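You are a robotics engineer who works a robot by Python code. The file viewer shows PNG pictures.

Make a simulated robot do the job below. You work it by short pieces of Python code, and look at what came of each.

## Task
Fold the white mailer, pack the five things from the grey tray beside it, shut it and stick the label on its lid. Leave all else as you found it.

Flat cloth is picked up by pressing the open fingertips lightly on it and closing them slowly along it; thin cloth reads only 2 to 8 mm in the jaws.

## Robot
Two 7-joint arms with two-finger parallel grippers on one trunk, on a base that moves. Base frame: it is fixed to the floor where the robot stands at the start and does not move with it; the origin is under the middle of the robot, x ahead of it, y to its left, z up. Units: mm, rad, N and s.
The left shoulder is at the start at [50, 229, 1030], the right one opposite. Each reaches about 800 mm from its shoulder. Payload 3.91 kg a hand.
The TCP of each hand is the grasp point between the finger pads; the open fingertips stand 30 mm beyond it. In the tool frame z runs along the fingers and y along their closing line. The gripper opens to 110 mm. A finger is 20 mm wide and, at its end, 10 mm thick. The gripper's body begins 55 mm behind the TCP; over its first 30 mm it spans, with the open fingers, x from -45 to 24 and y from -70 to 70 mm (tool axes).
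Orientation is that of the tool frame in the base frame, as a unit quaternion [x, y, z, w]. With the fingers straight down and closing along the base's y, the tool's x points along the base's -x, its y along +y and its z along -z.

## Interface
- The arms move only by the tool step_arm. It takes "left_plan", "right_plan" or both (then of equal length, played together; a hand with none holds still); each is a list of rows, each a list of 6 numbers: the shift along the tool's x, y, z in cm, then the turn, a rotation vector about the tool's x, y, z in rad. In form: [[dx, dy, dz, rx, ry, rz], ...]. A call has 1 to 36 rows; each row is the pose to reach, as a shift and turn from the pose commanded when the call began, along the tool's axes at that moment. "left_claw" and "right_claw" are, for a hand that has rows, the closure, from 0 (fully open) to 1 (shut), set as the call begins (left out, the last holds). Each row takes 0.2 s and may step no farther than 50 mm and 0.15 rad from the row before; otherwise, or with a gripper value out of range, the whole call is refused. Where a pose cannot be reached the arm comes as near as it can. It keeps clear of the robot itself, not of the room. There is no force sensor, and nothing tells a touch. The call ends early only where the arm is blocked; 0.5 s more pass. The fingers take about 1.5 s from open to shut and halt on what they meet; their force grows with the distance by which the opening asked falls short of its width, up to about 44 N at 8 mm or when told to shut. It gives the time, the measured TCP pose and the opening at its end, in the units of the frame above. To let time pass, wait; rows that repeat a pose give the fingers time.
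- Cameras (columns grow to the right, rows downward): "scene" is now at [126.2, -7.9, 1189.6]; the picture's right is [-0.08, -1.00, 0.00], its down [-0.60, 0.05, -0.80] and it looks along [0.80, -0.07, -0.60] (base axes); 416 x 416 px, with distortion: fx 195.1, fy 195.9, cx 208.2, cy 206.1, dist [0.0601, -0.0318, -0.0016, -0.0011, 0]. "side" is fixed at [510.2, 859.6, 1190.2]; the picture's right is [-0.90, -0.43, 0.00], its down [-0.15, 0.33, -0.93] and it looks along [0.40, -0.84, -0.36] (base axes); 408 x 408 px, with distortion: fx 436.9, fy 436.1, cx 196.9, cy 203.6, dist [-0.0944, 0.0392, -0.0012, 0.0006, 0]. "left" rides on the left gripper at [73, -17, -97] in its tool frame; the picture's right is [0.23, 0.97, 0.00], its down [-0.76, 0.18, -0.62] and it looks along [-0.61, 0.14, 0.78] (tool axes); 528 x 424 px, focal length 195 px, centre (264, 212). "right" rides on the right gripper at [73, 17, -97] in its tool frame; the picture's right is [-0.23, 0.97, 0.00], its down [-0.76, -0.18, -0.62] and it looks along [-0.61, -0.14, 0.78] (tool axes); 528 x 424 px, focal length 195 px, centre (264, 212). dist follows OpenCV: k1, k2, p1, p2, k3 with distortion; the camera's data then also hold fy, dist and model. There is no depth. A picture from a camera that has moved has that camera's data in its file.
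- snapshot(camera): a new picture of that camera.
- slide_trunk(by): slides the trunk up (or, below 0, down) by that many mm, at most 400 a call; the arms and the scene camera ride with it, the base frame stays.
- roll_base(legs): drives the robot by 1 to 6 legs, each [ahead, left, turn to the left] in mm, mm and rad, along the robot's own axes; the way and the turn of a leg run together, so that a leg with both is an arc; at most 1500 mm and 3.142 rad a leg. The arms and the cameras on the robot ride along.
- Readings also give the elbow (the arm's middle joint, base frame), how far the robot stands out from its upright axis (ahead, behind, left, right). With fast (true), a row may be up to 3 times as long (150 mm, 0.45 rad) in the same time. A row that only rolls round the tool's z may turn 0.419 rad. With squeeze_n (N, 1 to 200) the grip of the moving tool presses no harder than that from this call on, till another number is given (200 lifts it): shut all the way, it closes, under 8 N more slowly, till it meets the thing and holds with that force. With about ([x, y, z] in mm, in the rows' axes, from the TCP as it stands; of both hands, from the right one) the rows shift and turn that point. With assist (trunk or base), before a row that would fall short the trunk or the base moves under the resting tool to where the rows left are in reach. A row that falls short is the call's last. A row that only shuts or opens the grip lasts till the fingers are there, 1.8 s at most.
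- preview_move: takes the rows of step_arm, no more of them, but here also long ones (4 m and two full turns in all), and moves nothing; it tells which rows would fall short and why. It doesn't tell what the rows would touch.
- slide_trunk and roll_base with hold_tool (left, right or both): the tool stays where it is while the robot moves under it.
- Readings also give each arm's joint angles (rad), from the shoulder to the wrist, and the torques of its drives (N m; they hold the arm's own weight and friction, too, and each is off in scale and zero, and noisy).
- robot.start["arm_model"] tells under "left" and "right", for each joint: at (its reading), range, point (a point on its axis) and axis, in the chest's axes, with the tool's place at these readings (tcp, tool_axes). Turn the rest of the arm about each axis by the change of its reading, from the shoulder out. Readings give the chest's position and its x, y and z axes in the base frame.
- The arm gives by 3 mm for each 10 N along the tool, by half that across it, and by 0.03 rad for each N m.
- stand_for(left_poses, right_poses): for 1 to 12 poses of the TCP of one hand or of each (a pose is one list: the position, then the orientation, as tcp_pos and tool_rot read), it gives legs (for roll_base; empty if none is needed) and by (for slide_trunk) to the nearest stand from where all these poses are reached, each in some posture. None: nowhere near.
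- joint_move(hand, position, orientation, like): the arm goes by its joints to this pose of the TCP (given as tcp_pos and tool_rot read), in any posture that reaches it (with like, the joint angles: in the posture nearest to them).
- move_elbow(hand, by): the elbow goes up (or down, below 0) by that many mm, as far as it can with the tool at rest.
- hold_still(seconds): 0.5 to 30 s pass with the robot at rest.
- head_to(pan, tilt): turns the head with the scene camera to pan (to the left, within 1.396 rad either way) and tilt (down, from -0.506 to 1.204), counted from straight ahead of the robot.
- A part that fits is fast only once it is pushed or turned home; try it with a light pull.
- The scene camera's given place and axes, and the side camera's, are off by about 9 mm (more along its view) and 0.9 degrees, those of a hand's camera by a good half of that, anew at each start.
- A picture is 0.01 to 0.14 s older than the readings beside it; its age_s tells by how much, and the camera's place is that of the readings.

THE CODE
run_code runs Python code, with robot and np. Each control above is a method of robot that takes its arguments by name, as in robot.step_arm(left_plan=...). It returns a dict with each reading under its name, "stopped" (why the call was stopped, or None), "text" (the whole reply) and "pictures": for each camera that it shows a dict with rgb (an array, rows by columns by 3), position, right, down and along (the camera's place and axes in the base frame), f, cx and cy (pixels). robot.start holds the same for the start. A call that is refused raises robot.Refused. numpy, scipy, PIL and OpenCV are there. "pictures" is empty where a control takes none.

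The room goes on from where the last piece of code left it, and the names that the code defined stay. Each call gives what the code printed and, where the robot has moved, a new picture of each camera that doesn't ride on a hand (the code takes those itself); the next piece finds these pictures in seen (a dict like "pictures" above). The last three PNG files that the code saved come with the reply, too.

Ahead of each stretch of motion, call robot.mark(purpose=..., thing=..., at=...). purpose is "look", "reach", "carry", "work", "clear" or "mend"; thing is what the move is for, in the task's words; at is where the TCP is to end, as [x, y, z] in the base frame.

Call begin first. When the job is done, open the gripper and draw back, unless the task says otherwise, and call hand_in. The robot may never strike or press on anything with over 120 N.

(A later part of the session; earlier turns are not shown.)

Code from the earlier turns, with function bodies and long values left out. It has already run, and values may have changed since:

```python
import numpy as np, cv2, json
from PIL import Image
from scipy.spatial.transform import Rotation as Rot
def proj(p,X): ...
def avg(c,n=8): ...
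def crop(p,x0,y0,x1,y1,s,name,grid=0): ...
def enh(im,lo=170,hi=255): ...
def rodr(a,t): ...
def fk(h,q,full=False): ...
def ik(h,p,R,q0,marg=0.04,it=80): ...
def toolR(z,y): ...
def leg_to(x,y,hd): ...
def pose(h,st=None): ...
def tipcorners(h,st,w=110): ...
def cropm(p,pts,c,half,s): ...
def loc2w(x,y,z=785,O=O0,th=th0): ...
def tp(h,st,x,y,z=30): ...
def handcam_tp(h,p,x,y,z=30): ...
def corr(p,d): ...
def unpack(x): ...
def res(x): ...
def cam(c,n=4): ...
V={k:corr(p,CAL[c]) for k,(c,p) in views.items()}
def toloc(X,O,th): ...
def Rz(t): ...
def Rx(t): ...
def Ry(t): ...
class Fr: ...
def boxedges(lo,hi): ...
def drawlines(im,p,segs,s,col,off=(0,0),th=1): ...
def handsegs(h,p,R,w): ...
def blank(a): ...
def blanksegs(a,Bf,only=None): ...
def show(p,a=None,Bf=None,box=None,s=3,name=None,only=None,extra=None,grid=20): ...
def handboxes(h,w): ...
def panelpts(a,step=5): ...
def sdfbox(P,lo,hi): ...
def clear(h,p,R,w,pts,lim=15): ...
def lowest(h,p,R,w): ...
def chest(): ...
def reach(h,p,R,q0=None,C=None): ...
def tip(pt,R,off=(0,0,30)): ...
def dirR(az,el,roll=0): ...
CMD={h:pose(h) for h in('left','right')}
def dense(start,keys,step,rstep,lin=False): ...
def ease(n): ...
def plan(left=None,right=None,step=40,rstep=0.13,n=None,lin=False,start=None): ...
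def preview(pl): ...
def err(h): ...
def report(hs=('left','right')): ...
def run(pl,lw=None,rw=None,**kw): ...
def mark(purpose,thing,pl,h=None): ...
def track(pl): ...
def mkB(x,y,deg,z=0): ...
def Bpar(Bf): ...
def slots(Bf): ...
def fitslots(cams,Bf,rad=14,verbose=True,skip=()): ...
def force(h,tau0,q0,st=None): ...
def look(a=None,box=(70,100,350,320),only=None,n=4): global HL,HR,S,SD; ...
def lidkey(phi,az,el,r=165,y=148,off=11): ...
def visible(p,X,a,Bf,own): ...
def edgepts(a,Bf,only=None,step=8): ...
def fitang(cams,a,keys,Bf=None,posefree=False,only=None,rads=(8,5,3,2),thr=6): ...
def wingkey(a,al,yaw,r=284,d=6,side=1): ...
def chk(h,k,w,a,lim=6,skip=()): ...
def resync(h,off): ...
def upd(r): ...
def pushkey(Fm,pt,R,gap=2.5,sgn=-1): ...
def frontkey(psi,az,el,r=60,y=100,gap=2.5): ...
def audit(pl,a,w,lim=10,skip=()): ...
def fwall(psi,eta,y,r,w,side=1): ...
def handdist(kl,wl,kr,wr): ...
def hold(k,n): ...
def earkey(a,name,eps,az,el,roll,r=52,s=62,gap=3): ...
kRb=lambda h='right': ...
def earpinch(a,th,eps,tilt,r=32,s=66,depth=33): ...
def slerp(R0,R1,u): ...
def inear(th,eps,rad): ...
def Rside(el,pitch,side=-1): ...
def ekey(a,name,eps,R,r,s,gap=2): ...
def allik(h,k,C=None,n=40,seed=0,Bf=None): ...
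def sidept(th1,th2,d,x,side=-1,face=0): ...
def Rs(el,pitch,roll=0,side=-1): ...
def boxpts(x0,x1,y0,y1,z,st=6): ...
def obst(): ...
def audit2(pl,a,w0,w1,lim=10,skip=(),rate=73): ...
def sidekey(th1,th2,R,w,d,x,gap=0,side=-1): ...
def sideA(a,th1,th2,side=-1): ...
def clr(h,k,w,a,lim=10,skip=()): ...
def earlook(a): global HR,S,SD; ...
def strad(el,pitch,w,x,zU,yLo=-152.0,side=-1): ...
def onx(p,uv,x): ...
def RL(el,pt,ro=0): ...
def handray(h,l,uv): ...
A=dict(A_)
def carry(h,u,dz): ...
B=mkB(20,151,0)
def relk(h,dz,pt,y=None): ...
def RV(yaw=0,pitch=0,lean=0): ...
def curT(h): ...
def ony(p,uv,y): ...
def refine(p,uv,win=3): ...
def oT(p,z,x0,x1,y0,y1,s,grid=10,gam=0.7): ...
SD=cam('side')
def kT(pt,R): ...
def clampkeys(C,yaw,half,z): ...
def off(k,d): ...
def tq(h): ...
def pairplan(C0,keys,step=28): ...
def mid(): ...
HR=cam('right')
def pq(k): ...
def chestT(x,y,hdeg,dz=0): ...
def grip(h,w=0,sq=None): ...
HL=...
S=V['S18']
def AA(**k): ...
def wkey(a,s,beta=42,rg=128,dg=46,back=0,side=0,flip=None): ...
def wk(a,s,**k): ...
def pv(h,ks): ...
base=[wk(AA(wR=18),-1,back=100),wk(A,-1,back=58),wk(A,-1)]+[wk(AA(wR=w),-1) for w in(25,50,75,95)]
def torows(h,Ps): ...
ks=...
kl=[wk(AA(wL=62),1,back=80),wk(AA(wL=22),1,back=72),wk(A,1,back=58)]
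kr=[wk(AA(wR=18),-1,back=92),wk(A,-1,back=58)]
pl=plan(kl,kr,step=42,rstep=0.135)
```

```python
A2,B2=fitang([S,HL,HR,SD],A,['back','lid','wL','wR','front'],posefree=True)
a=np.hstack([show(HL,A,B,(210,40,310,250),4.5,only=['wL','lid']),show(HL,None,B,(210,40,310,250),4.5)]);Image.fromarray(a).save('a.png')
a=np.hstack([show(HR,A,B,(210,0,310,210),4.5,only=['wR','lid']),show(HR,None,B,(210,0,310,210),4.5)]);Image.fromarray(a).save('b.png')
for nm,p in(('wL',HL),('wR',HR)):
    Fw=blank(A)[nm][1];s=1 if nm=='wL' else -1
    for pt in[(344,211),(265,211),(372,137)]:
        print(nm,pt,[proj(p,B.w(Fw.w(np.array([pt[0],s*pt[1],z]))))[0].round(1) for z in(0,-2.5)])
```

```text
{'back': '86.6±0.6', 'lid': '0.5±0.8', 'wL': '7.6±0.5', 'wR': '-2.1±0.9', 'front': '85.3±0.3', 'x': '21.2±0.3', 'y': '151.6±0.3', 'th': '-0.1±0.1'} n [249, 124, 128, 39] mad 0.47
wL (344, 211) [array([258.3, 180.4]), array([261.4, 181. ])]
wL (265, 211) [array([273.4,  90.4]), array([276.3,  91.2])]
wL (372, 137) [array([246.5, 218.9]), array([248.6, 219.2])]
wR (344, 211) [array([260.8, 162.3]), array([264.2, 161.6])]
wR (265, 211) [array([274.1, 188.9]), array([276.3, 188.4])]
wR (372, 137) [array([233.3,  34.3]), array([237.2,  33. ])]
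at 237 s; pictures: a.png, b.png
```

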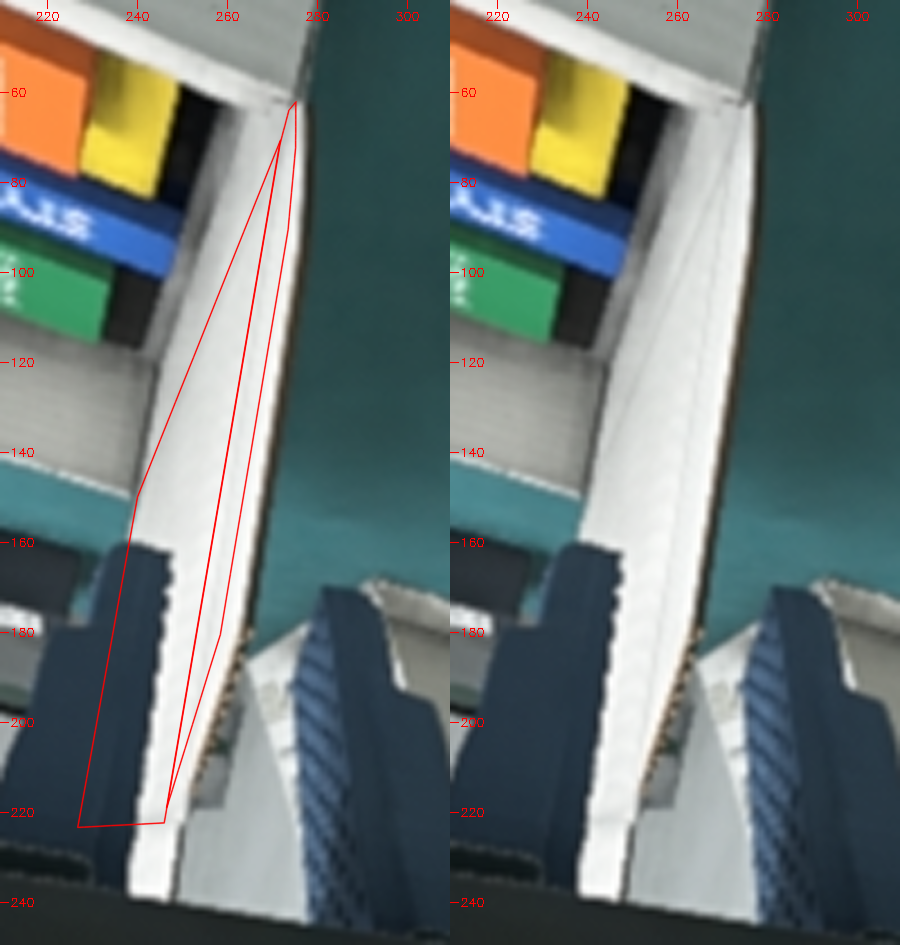

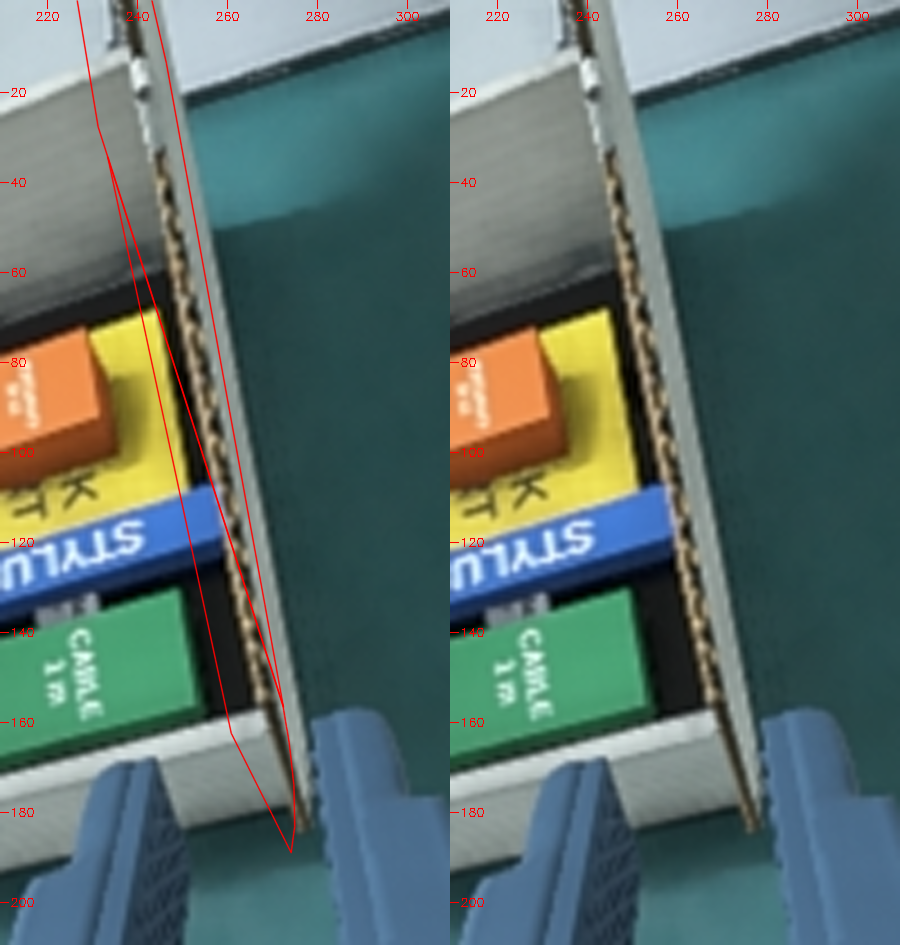

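```python
A['lid']=-2.0;A['wL']=7.0;A['wR']=0.5;B=mkB(20.8,151.3,0)
pl=plan([wk(A,1,back=44),wk(A,1)],[wk(A,-1,back=44),wk(A,-1)],step=18)
mark('reach',"lid's wings",pl);run(pl,lw=15,rw=15)
run({'left':[CMD['left']],'right':[CMD['right']]},lw=0,rw=7,squeeze_n=12)
HL=cam('left');HR=cam('right');S=cam('scene')
a=np.hstack([show(HL,A,B,(200,30,330,250),4,only=['wL','lid']),show(HR,A,B,(200,0,330,220),4,only=['wR','lid'])]);Image.fromarray(a).save('b.png')
show(S,A,B,(90,40,340,290),4,'a.png');
```

```text
left tip(B) [106.1 183.4 206.7] err [0.8 0.6 0.2] [-0.003 -0.     0.002] w 14.9 q [ 1.32  0.7  -1.02  1.11  1.95 -1.49 -1.04] elb [-189.  412.  291.]
right tip(B) [ 111.8 -181.7  204.5] err [ 1.1  1.3 -1.6] [ 0.001 -0.006 -0.001] w 15.0 q [ 1.37  0.59 -1.05  0.92 -1.17  1.59 -1.21] elb [-173. -391.  303.]
left tip(B) [106.  183.  206.7] err [0.7 0.3 0.2] [-0.002  0.001  0.001] w 2.5 q [ 1.32  0.7  -1.02  1.11  1.95 -1.49 -1.04] elb [-188.  412.  294.]
right tip(B) [ 111.1 -182.3  206.6] err [0.4 0.6 0.5] [ 0.001 -0.004 -0.005] w 8.1 q [ 1.38  0.59 -1.05  0.91 -1.17  1.59 -1.21] elb [-175. -389.  303.]
at 239 s; pictures: scene, side, b.png, a.png
```

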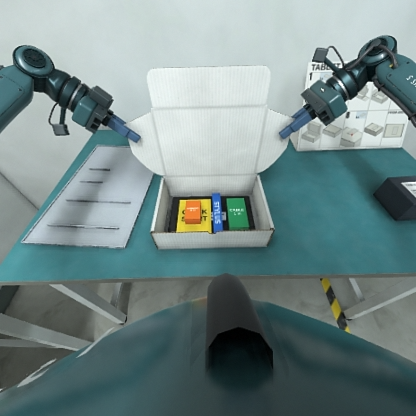

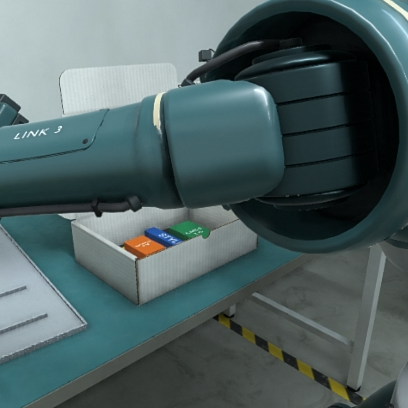

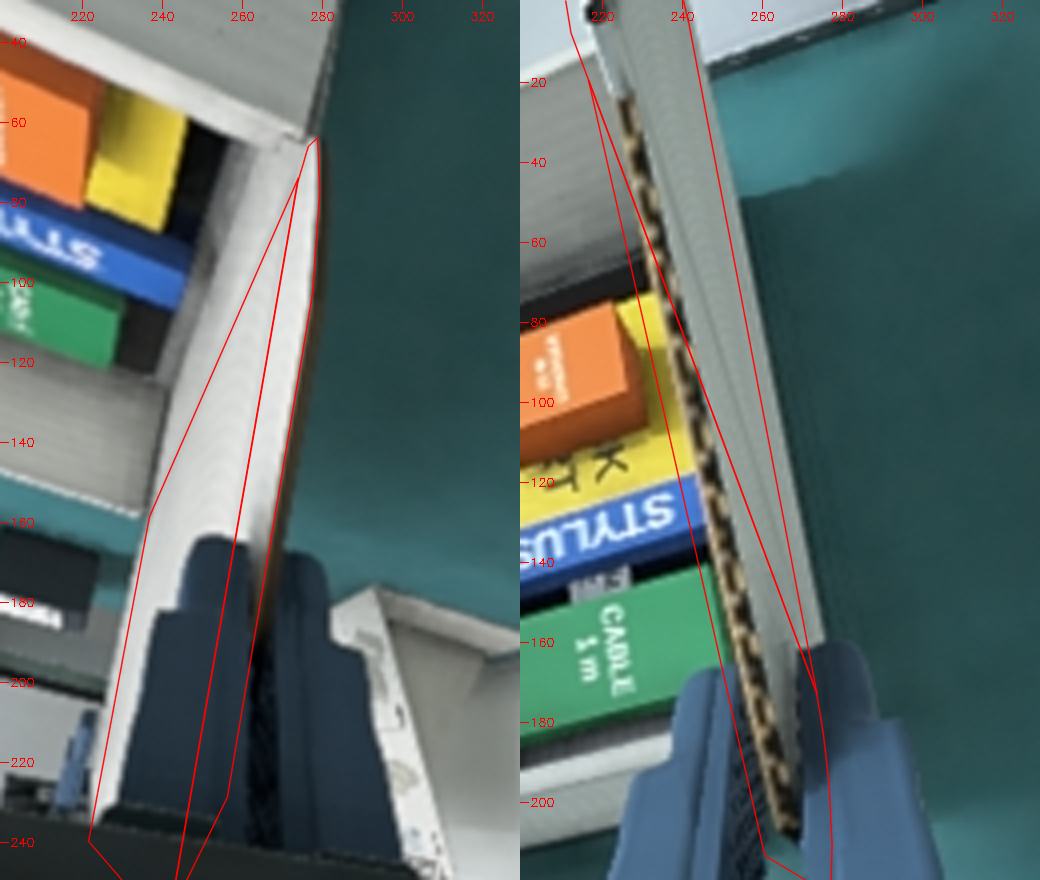

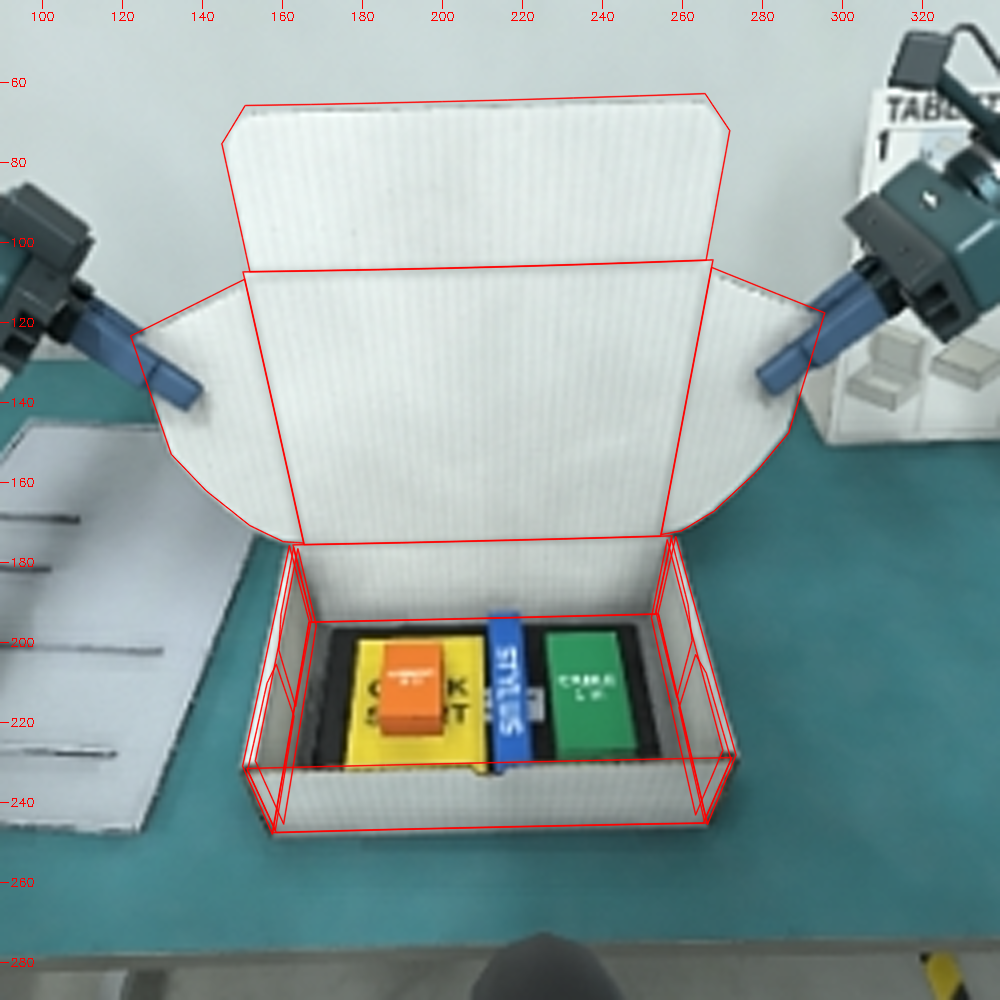

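```python
us=ease(14)
pl={'left':[wk(AA(wL=7+(96-7)*u),1) for u in us],'right':[wk(AA(wR=0.5+96*u),-1,side=2.2*min(1,3*u)) for u in us]}
preview(pl)
mark('work',"lid's wings",pl);run(pl)
A['wL']=96;A['wR']=96
look(A,(90,40,340,290));V['S22']=S;V['HL22']=HL;V['HR22']=HR;V['SD22']=SD
print(tq('left'),tq('right'))
```

```text
preview 14 rows: every row is in reach
left tip(B) [ 64.5 133.8 209.6] err [0.5 0.3 0.2] [-0.001 -0.008  0.006] w 2.2 q [ 1.4   0.64 -1.29  1.98  0.78 -1.65  1.32] elb [-173.  397.  305.]
right tip(B) [  63.7 -132.2  209.3] err [-0.6 -1.4  0. ] [ 0.002 -0.004 -0.   ] w 8.3 q [ 1.43  0.62 -1.32  1.97 -2.35  1.63  1.33] elb [-177. -397.  312.]
[10.15 -0.44  9.07  1.52 -0.16  0.6   0.07] [12.24 -0.93  6.14 -0.15 -0.52 -0.44 -0.02]
at 243 s; pictures: scene, side, a.png, hands.png, side.png
```

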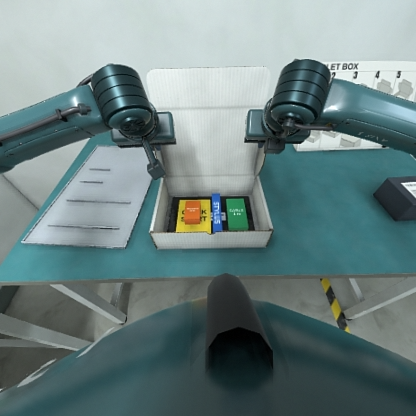

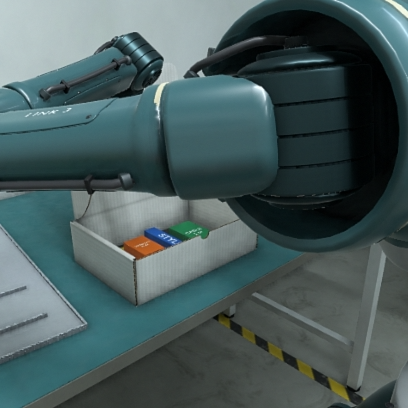

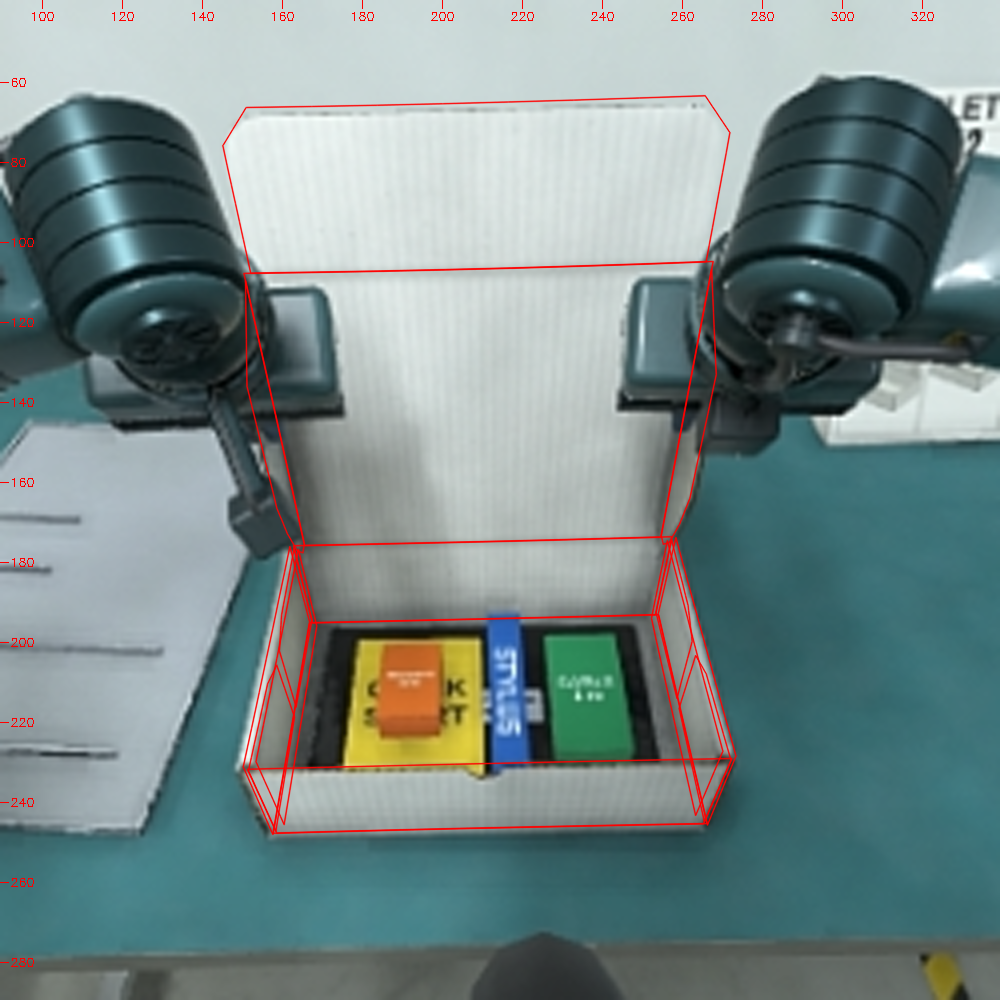

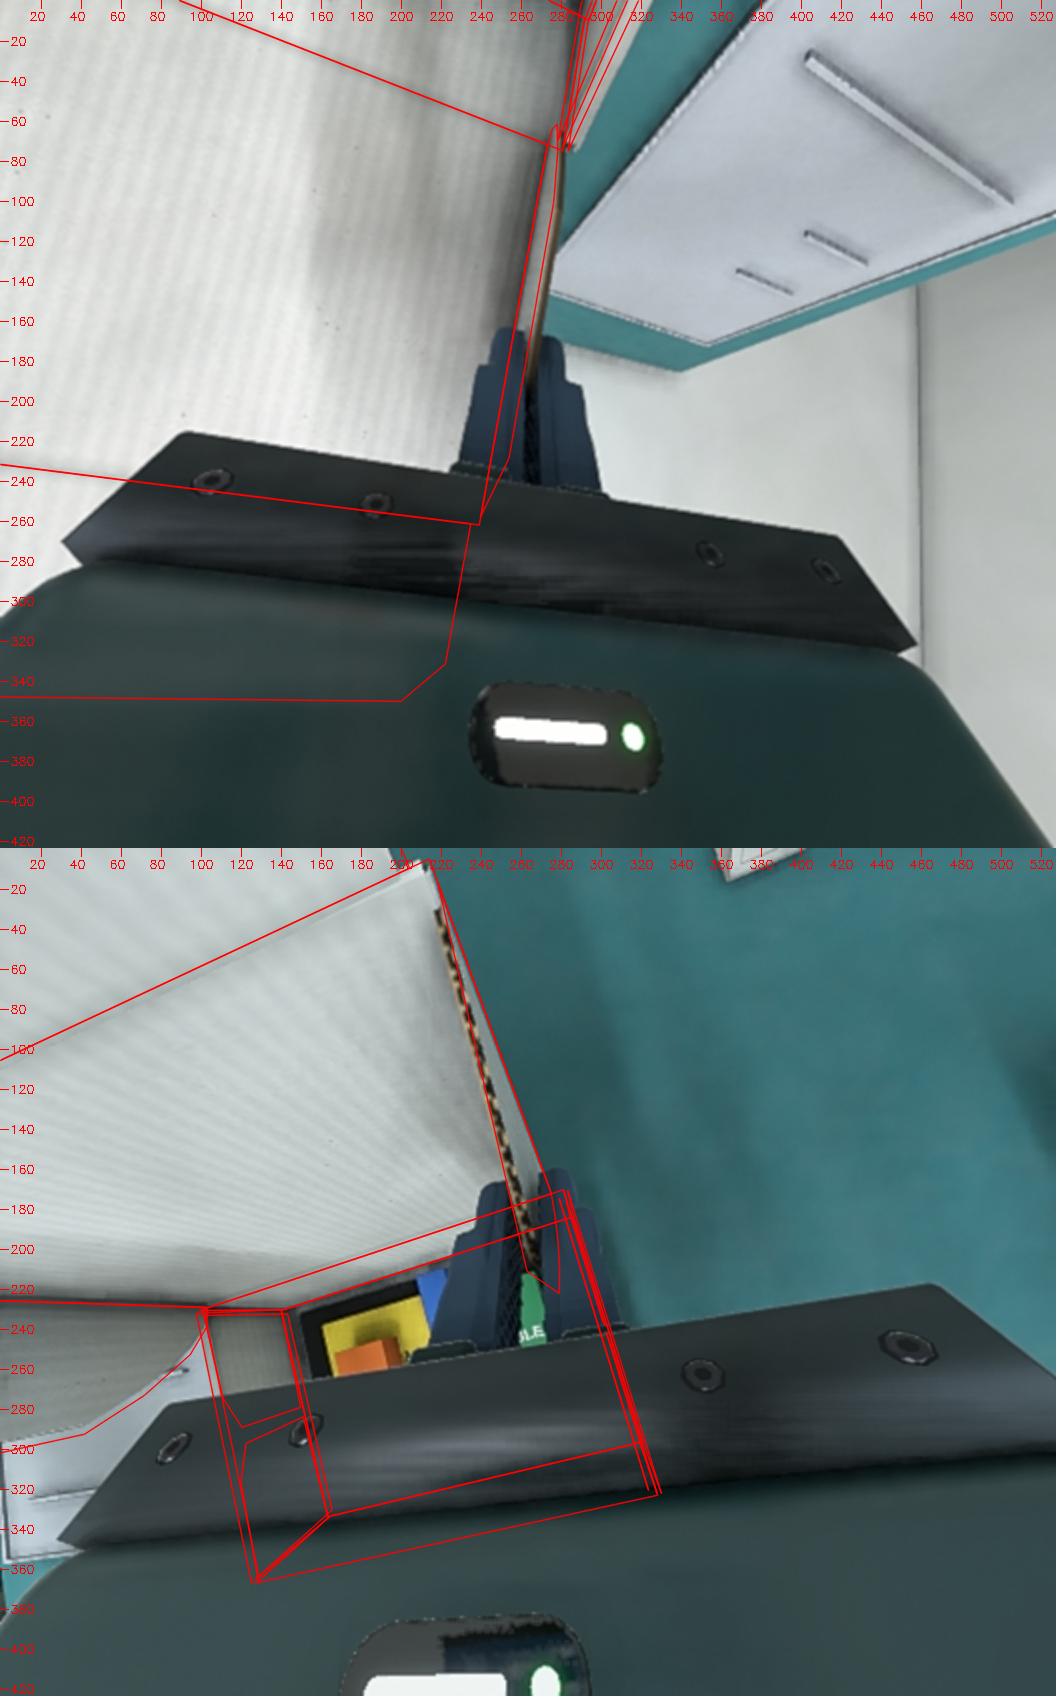

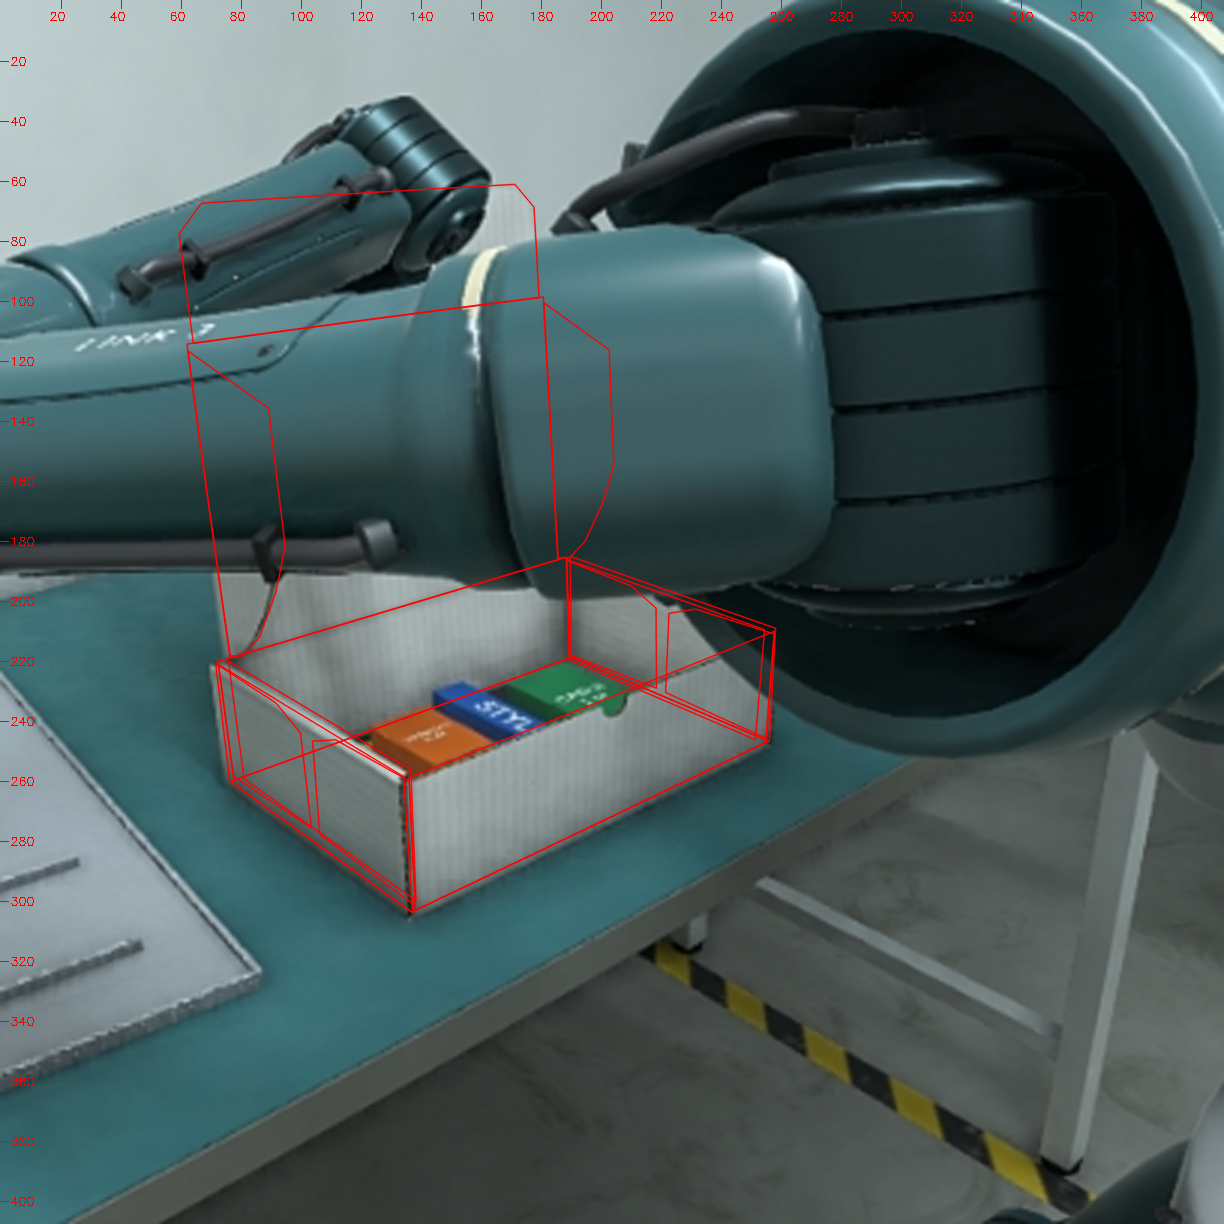

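```python
A2,B2=fitang([S,SD,HL],A,['front'],posefree=True,only=['base','front','oL','oR'])
A3,B3=fitang([V['S21'],V['SD21']],AA(wL=7,wR=0),['front'],posefree=True,only=['base','front','oL','oR'])
A3,B3=fitang([S,SD],A,['front'],posefree=True,only=['base','front','oL','oR'])
a=np.hstack([show(HL,None,B,(240,0,330,200),5),show(HR,None,B,(190,0,280,200),5)]);Image.fromarray(a).save('b.png')
show(S,None,B,(140,130,290,250),7,'a.png');
```

```text
{'front': '86.1±0.7', 'x': '20.2±1.0', 'y': '153.1±0.7', 'th': '0.7±0.3'} n [56, 40, 0] mad 0.27
{'front': '85.9±0.7', 'x': '20.8±1.0', 'y': '150.9±0.7', 'th': '1.2±0.2'} n [56, 39] mad 0.25
{'front': '86.0±0.7', 'x': '20.3±1.0', 'y': '152.9±0.7', 'th': '0.6±0.3'} n [55, 39] mad 0.27
at 243 s; pictures: b.png, a.png
```

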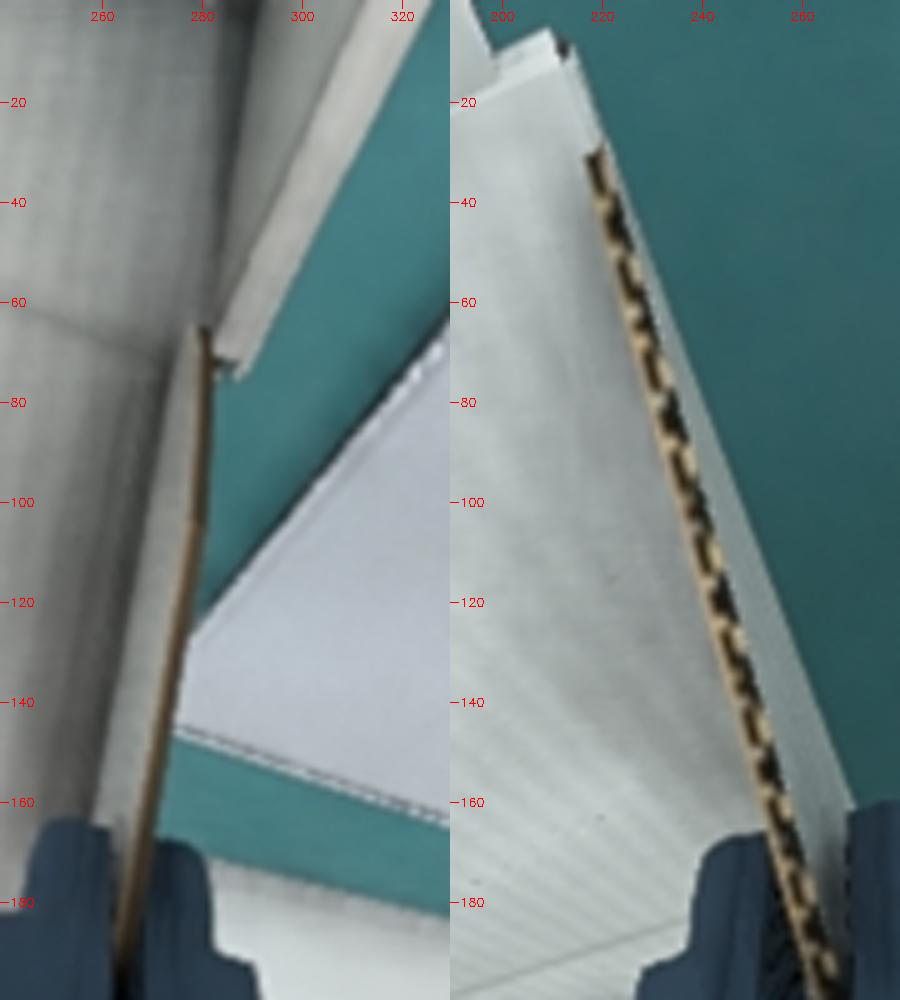

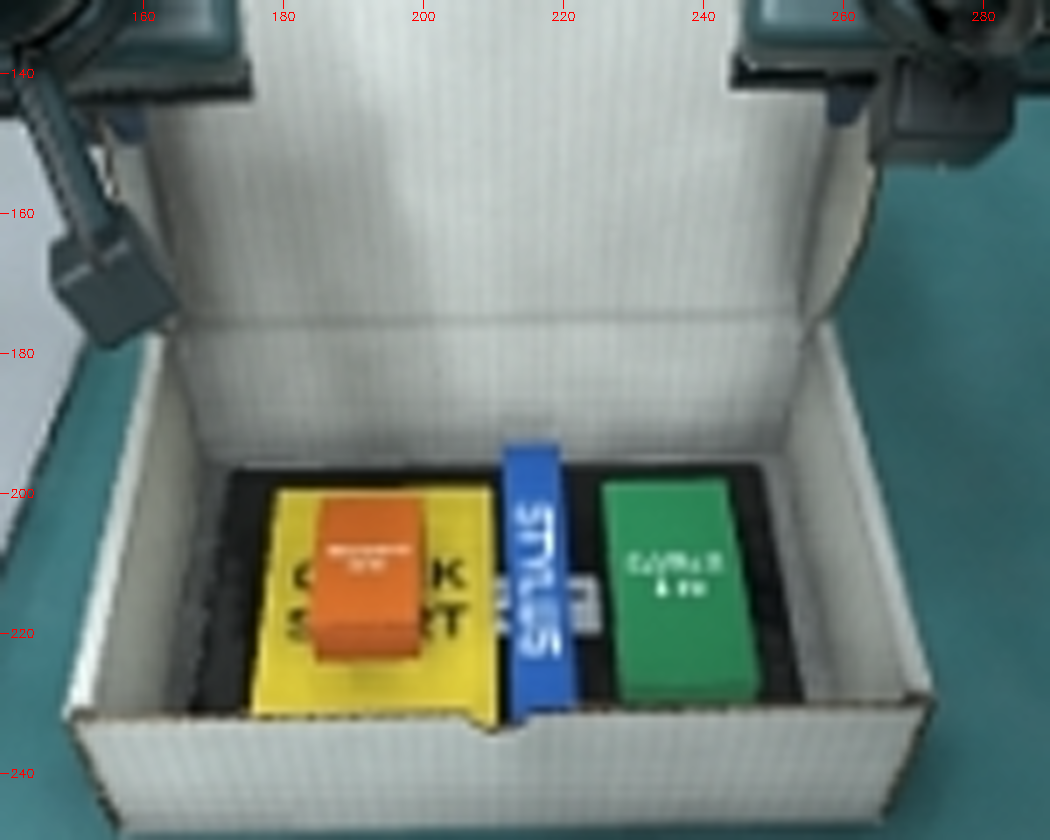

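```python
b0=A['back'];us=ease(11)
def aL(u): return AA(back=b0+(89-b0)*u,lid=-2+54*u)
pl={'left':[off(wk(aL(u),1),[0,0.7*u,0]) for u in us],
    'right':[off(wk(aL(u),-1,beta=46-34*u,rg=124+23*u,dg=46+10*u,side=2.2),[0,2.5*min(1,5*u)+0.7*u,0]) for u in us]}
preview(pl)
for u,k in zip(us,pl['right']): 
    c=clr('right',(B.l(k[0]),B.R.T@k[1]),8,aL(u),14,skip=('wR','tablet'))
    if c:print(round(u,2),c[:2])
mark('work','lid',pl);run(pl)
A=aL(1);B0=B;B=mkB(20.3,153.3,-0.4)
look(A,(90,60,340,310));V['S23']=S;V['HL23']=HL;V['HR23']=HR;V['SD23']=SD
print(tq('left'),tq('right'))
```

```text
preview 11 rows: every row is in reach
1.0 [(13.6, 'tuck', 'cam')]
left tip(B) [-26.9 134.1 128.1] err [-2.  -0.1  2.7] [-0.003 -0.017  0.004] w 2.4 q [ 0.95  0.66 -1.9   2.13 -0.91 -1.79  1.9 ] elb [-226.  400.  189.]
right tip(B) [ -50.4 -129.   131.3] err [-1.7 -2.1 -0.6] [ 0.004 -0.006  0.001] w 8.3 q [ 1.85  0.42 -2.36  2.44 -2.87  1.65  2.43] elb [-155. -345.  410.]
[ 5.89 -0.06  5.28  2.68  0.    0.55  0.15] [ 9.26 -0.06  4.24  0.74 -0.77  0.28 -0.03]
at 245 s; pictures: scene, side, a.png, hands.png, side.png
```

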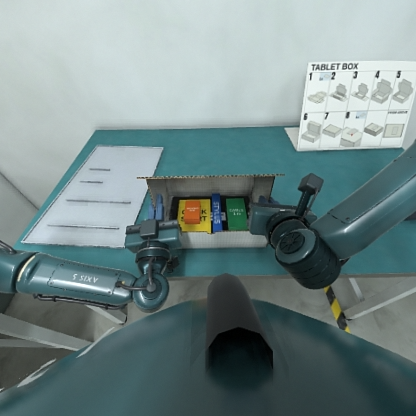

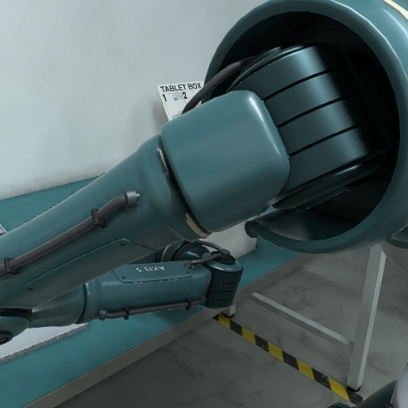

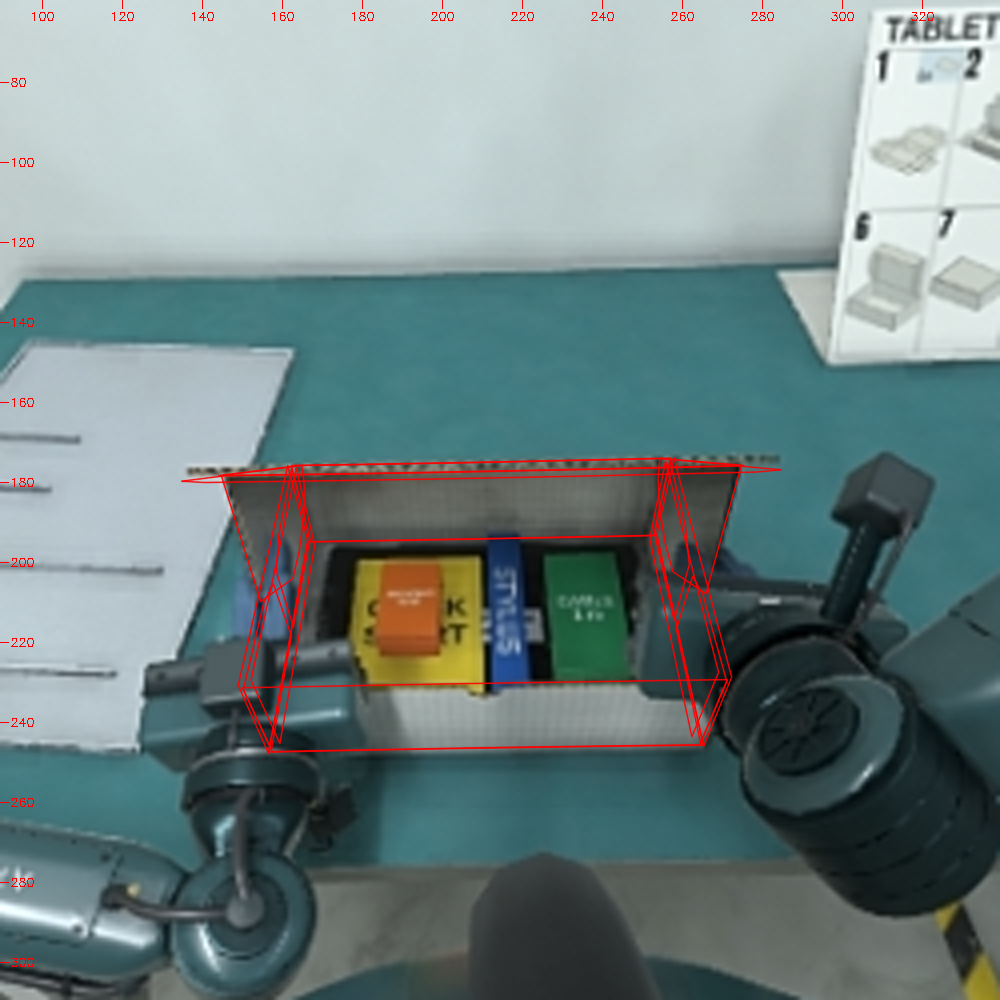

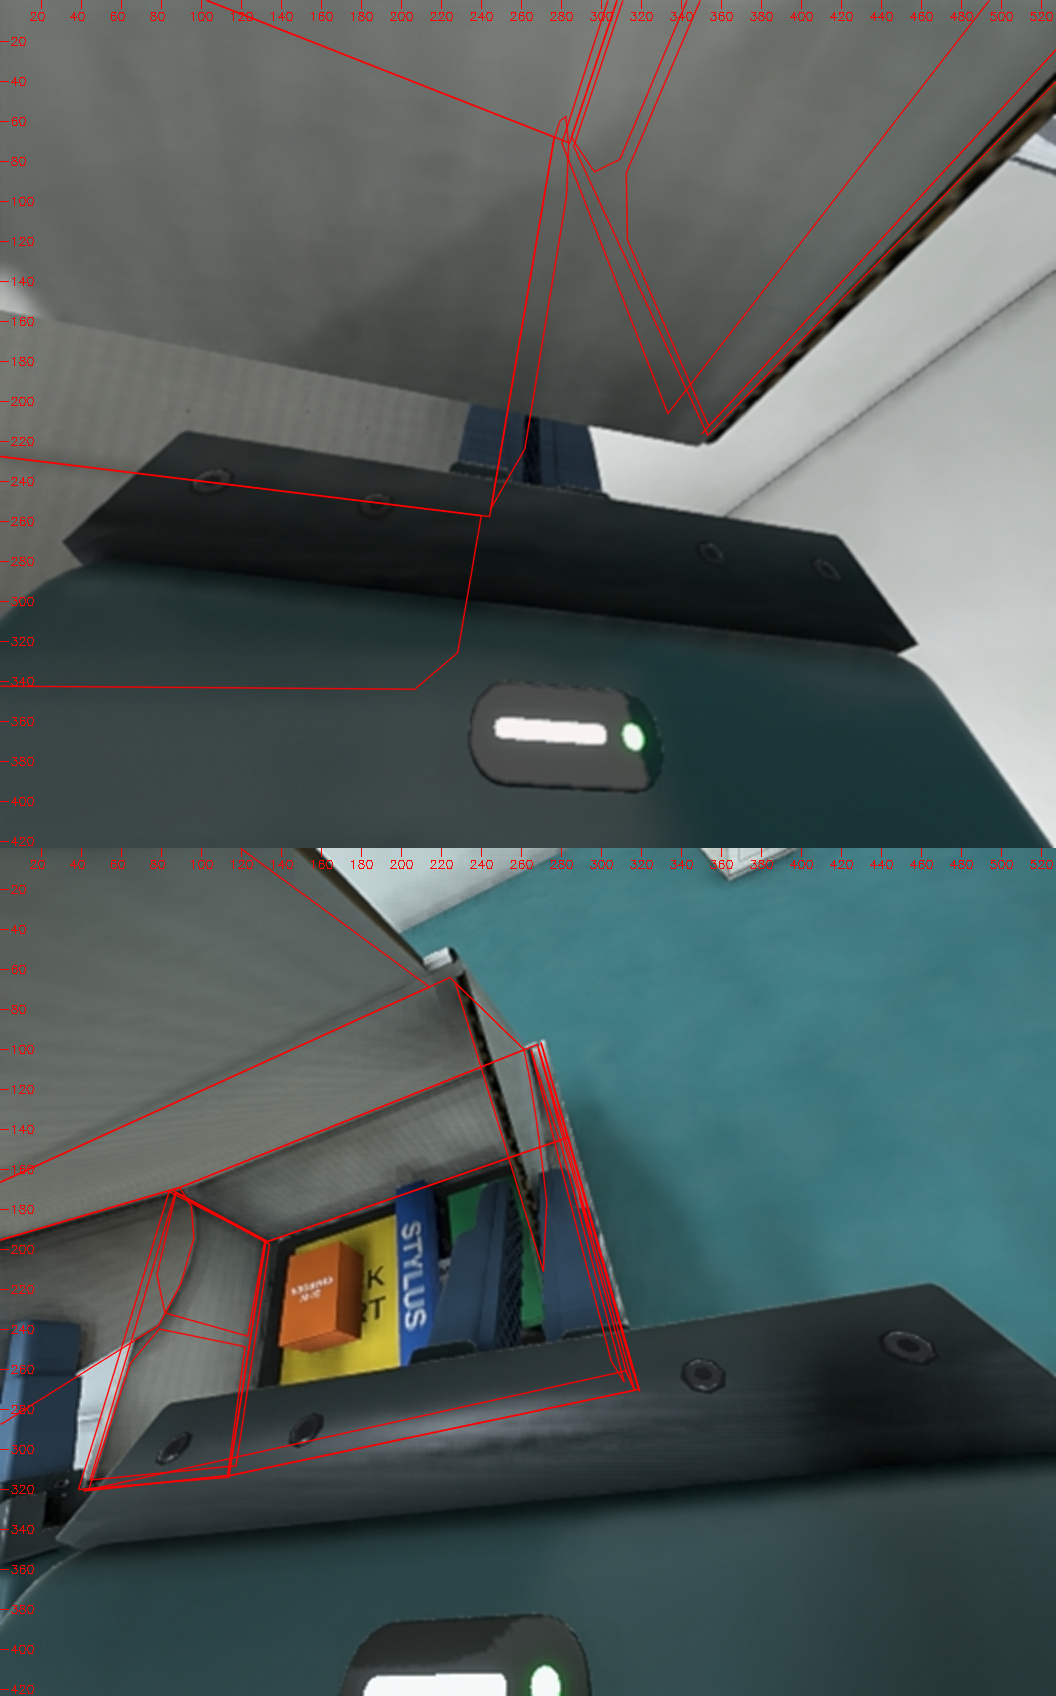

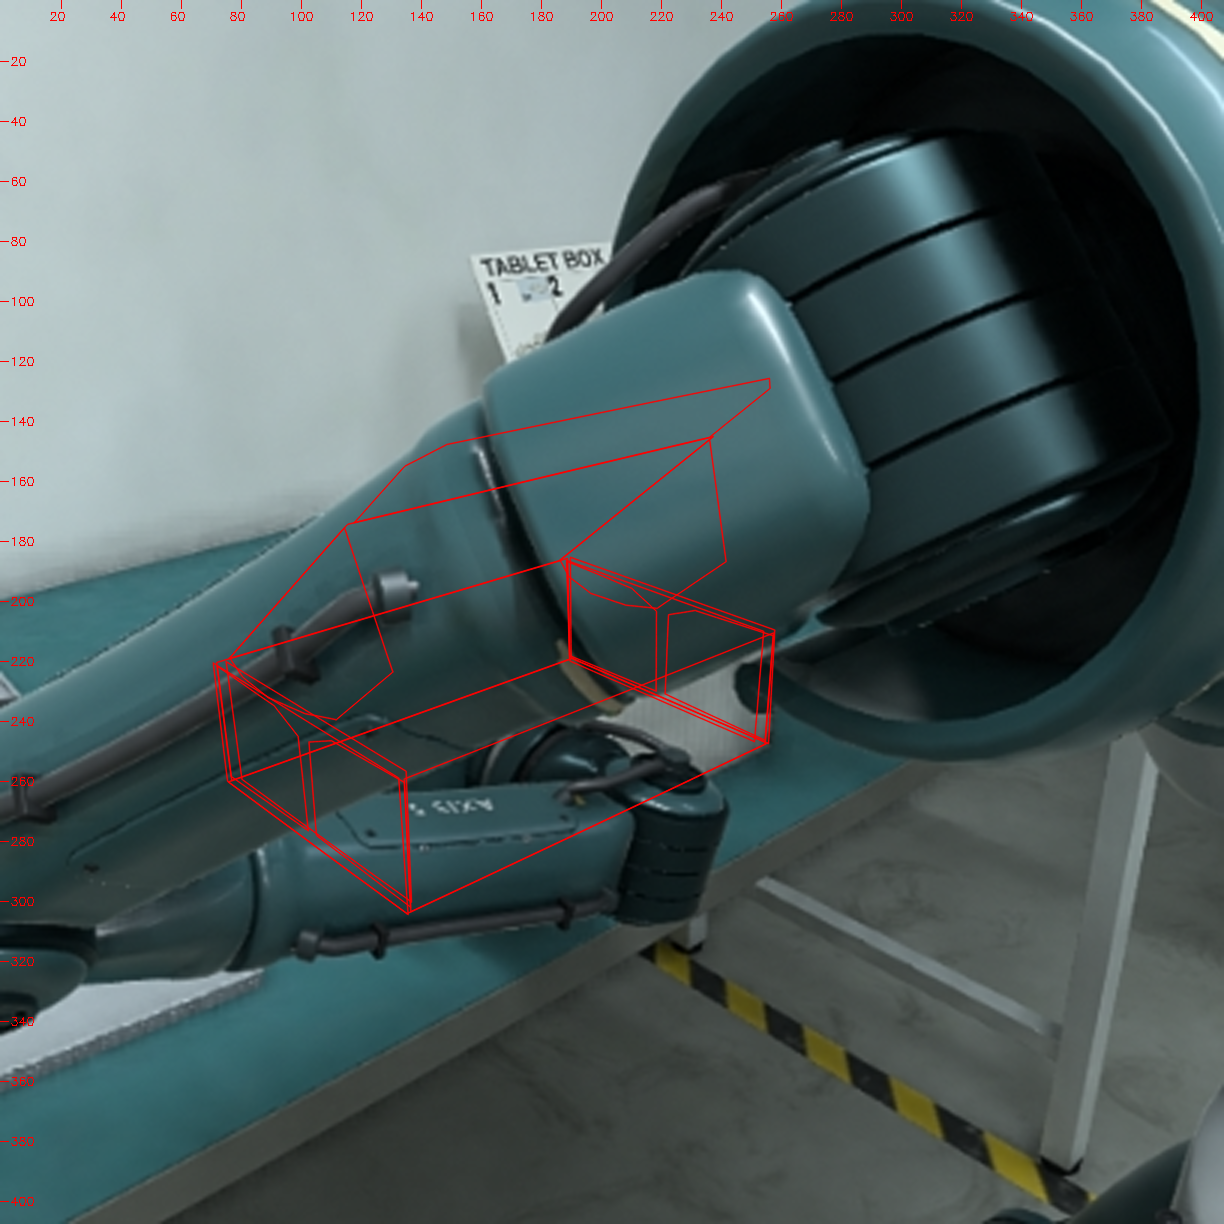

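```python
def gam(p,g=0.6):
    q=dict(p);q['rgb']=(255*(p['rgb']/255.)**g).astype(np.uint8);return q
a=np.hstack([show(gam(HR),None,B,(200,30,330,260),4.5),show(gam(HR),None,B,(0,120,130,350),4.5)]);Image.fromarray(a).save('b.png')
show(gam(S),None,B,(130,160,300,260),7,'a.png')
A2,B2=fitang([S,HR],A,['front','back','lid','tuck'],posefree=True)
```

```text
{'front': '85.7±0.6', 'back': '89.5±1.0', 'lid': '51.1±1.2', 'tuck': '-3.2±0.9', 'x': '20.9±0.8', 'y': '150.5±0.2', 'th': '-0.8±0.1'} n [94, 84] mad 0.5
at 245 s; pictures: b.png, a.png
```

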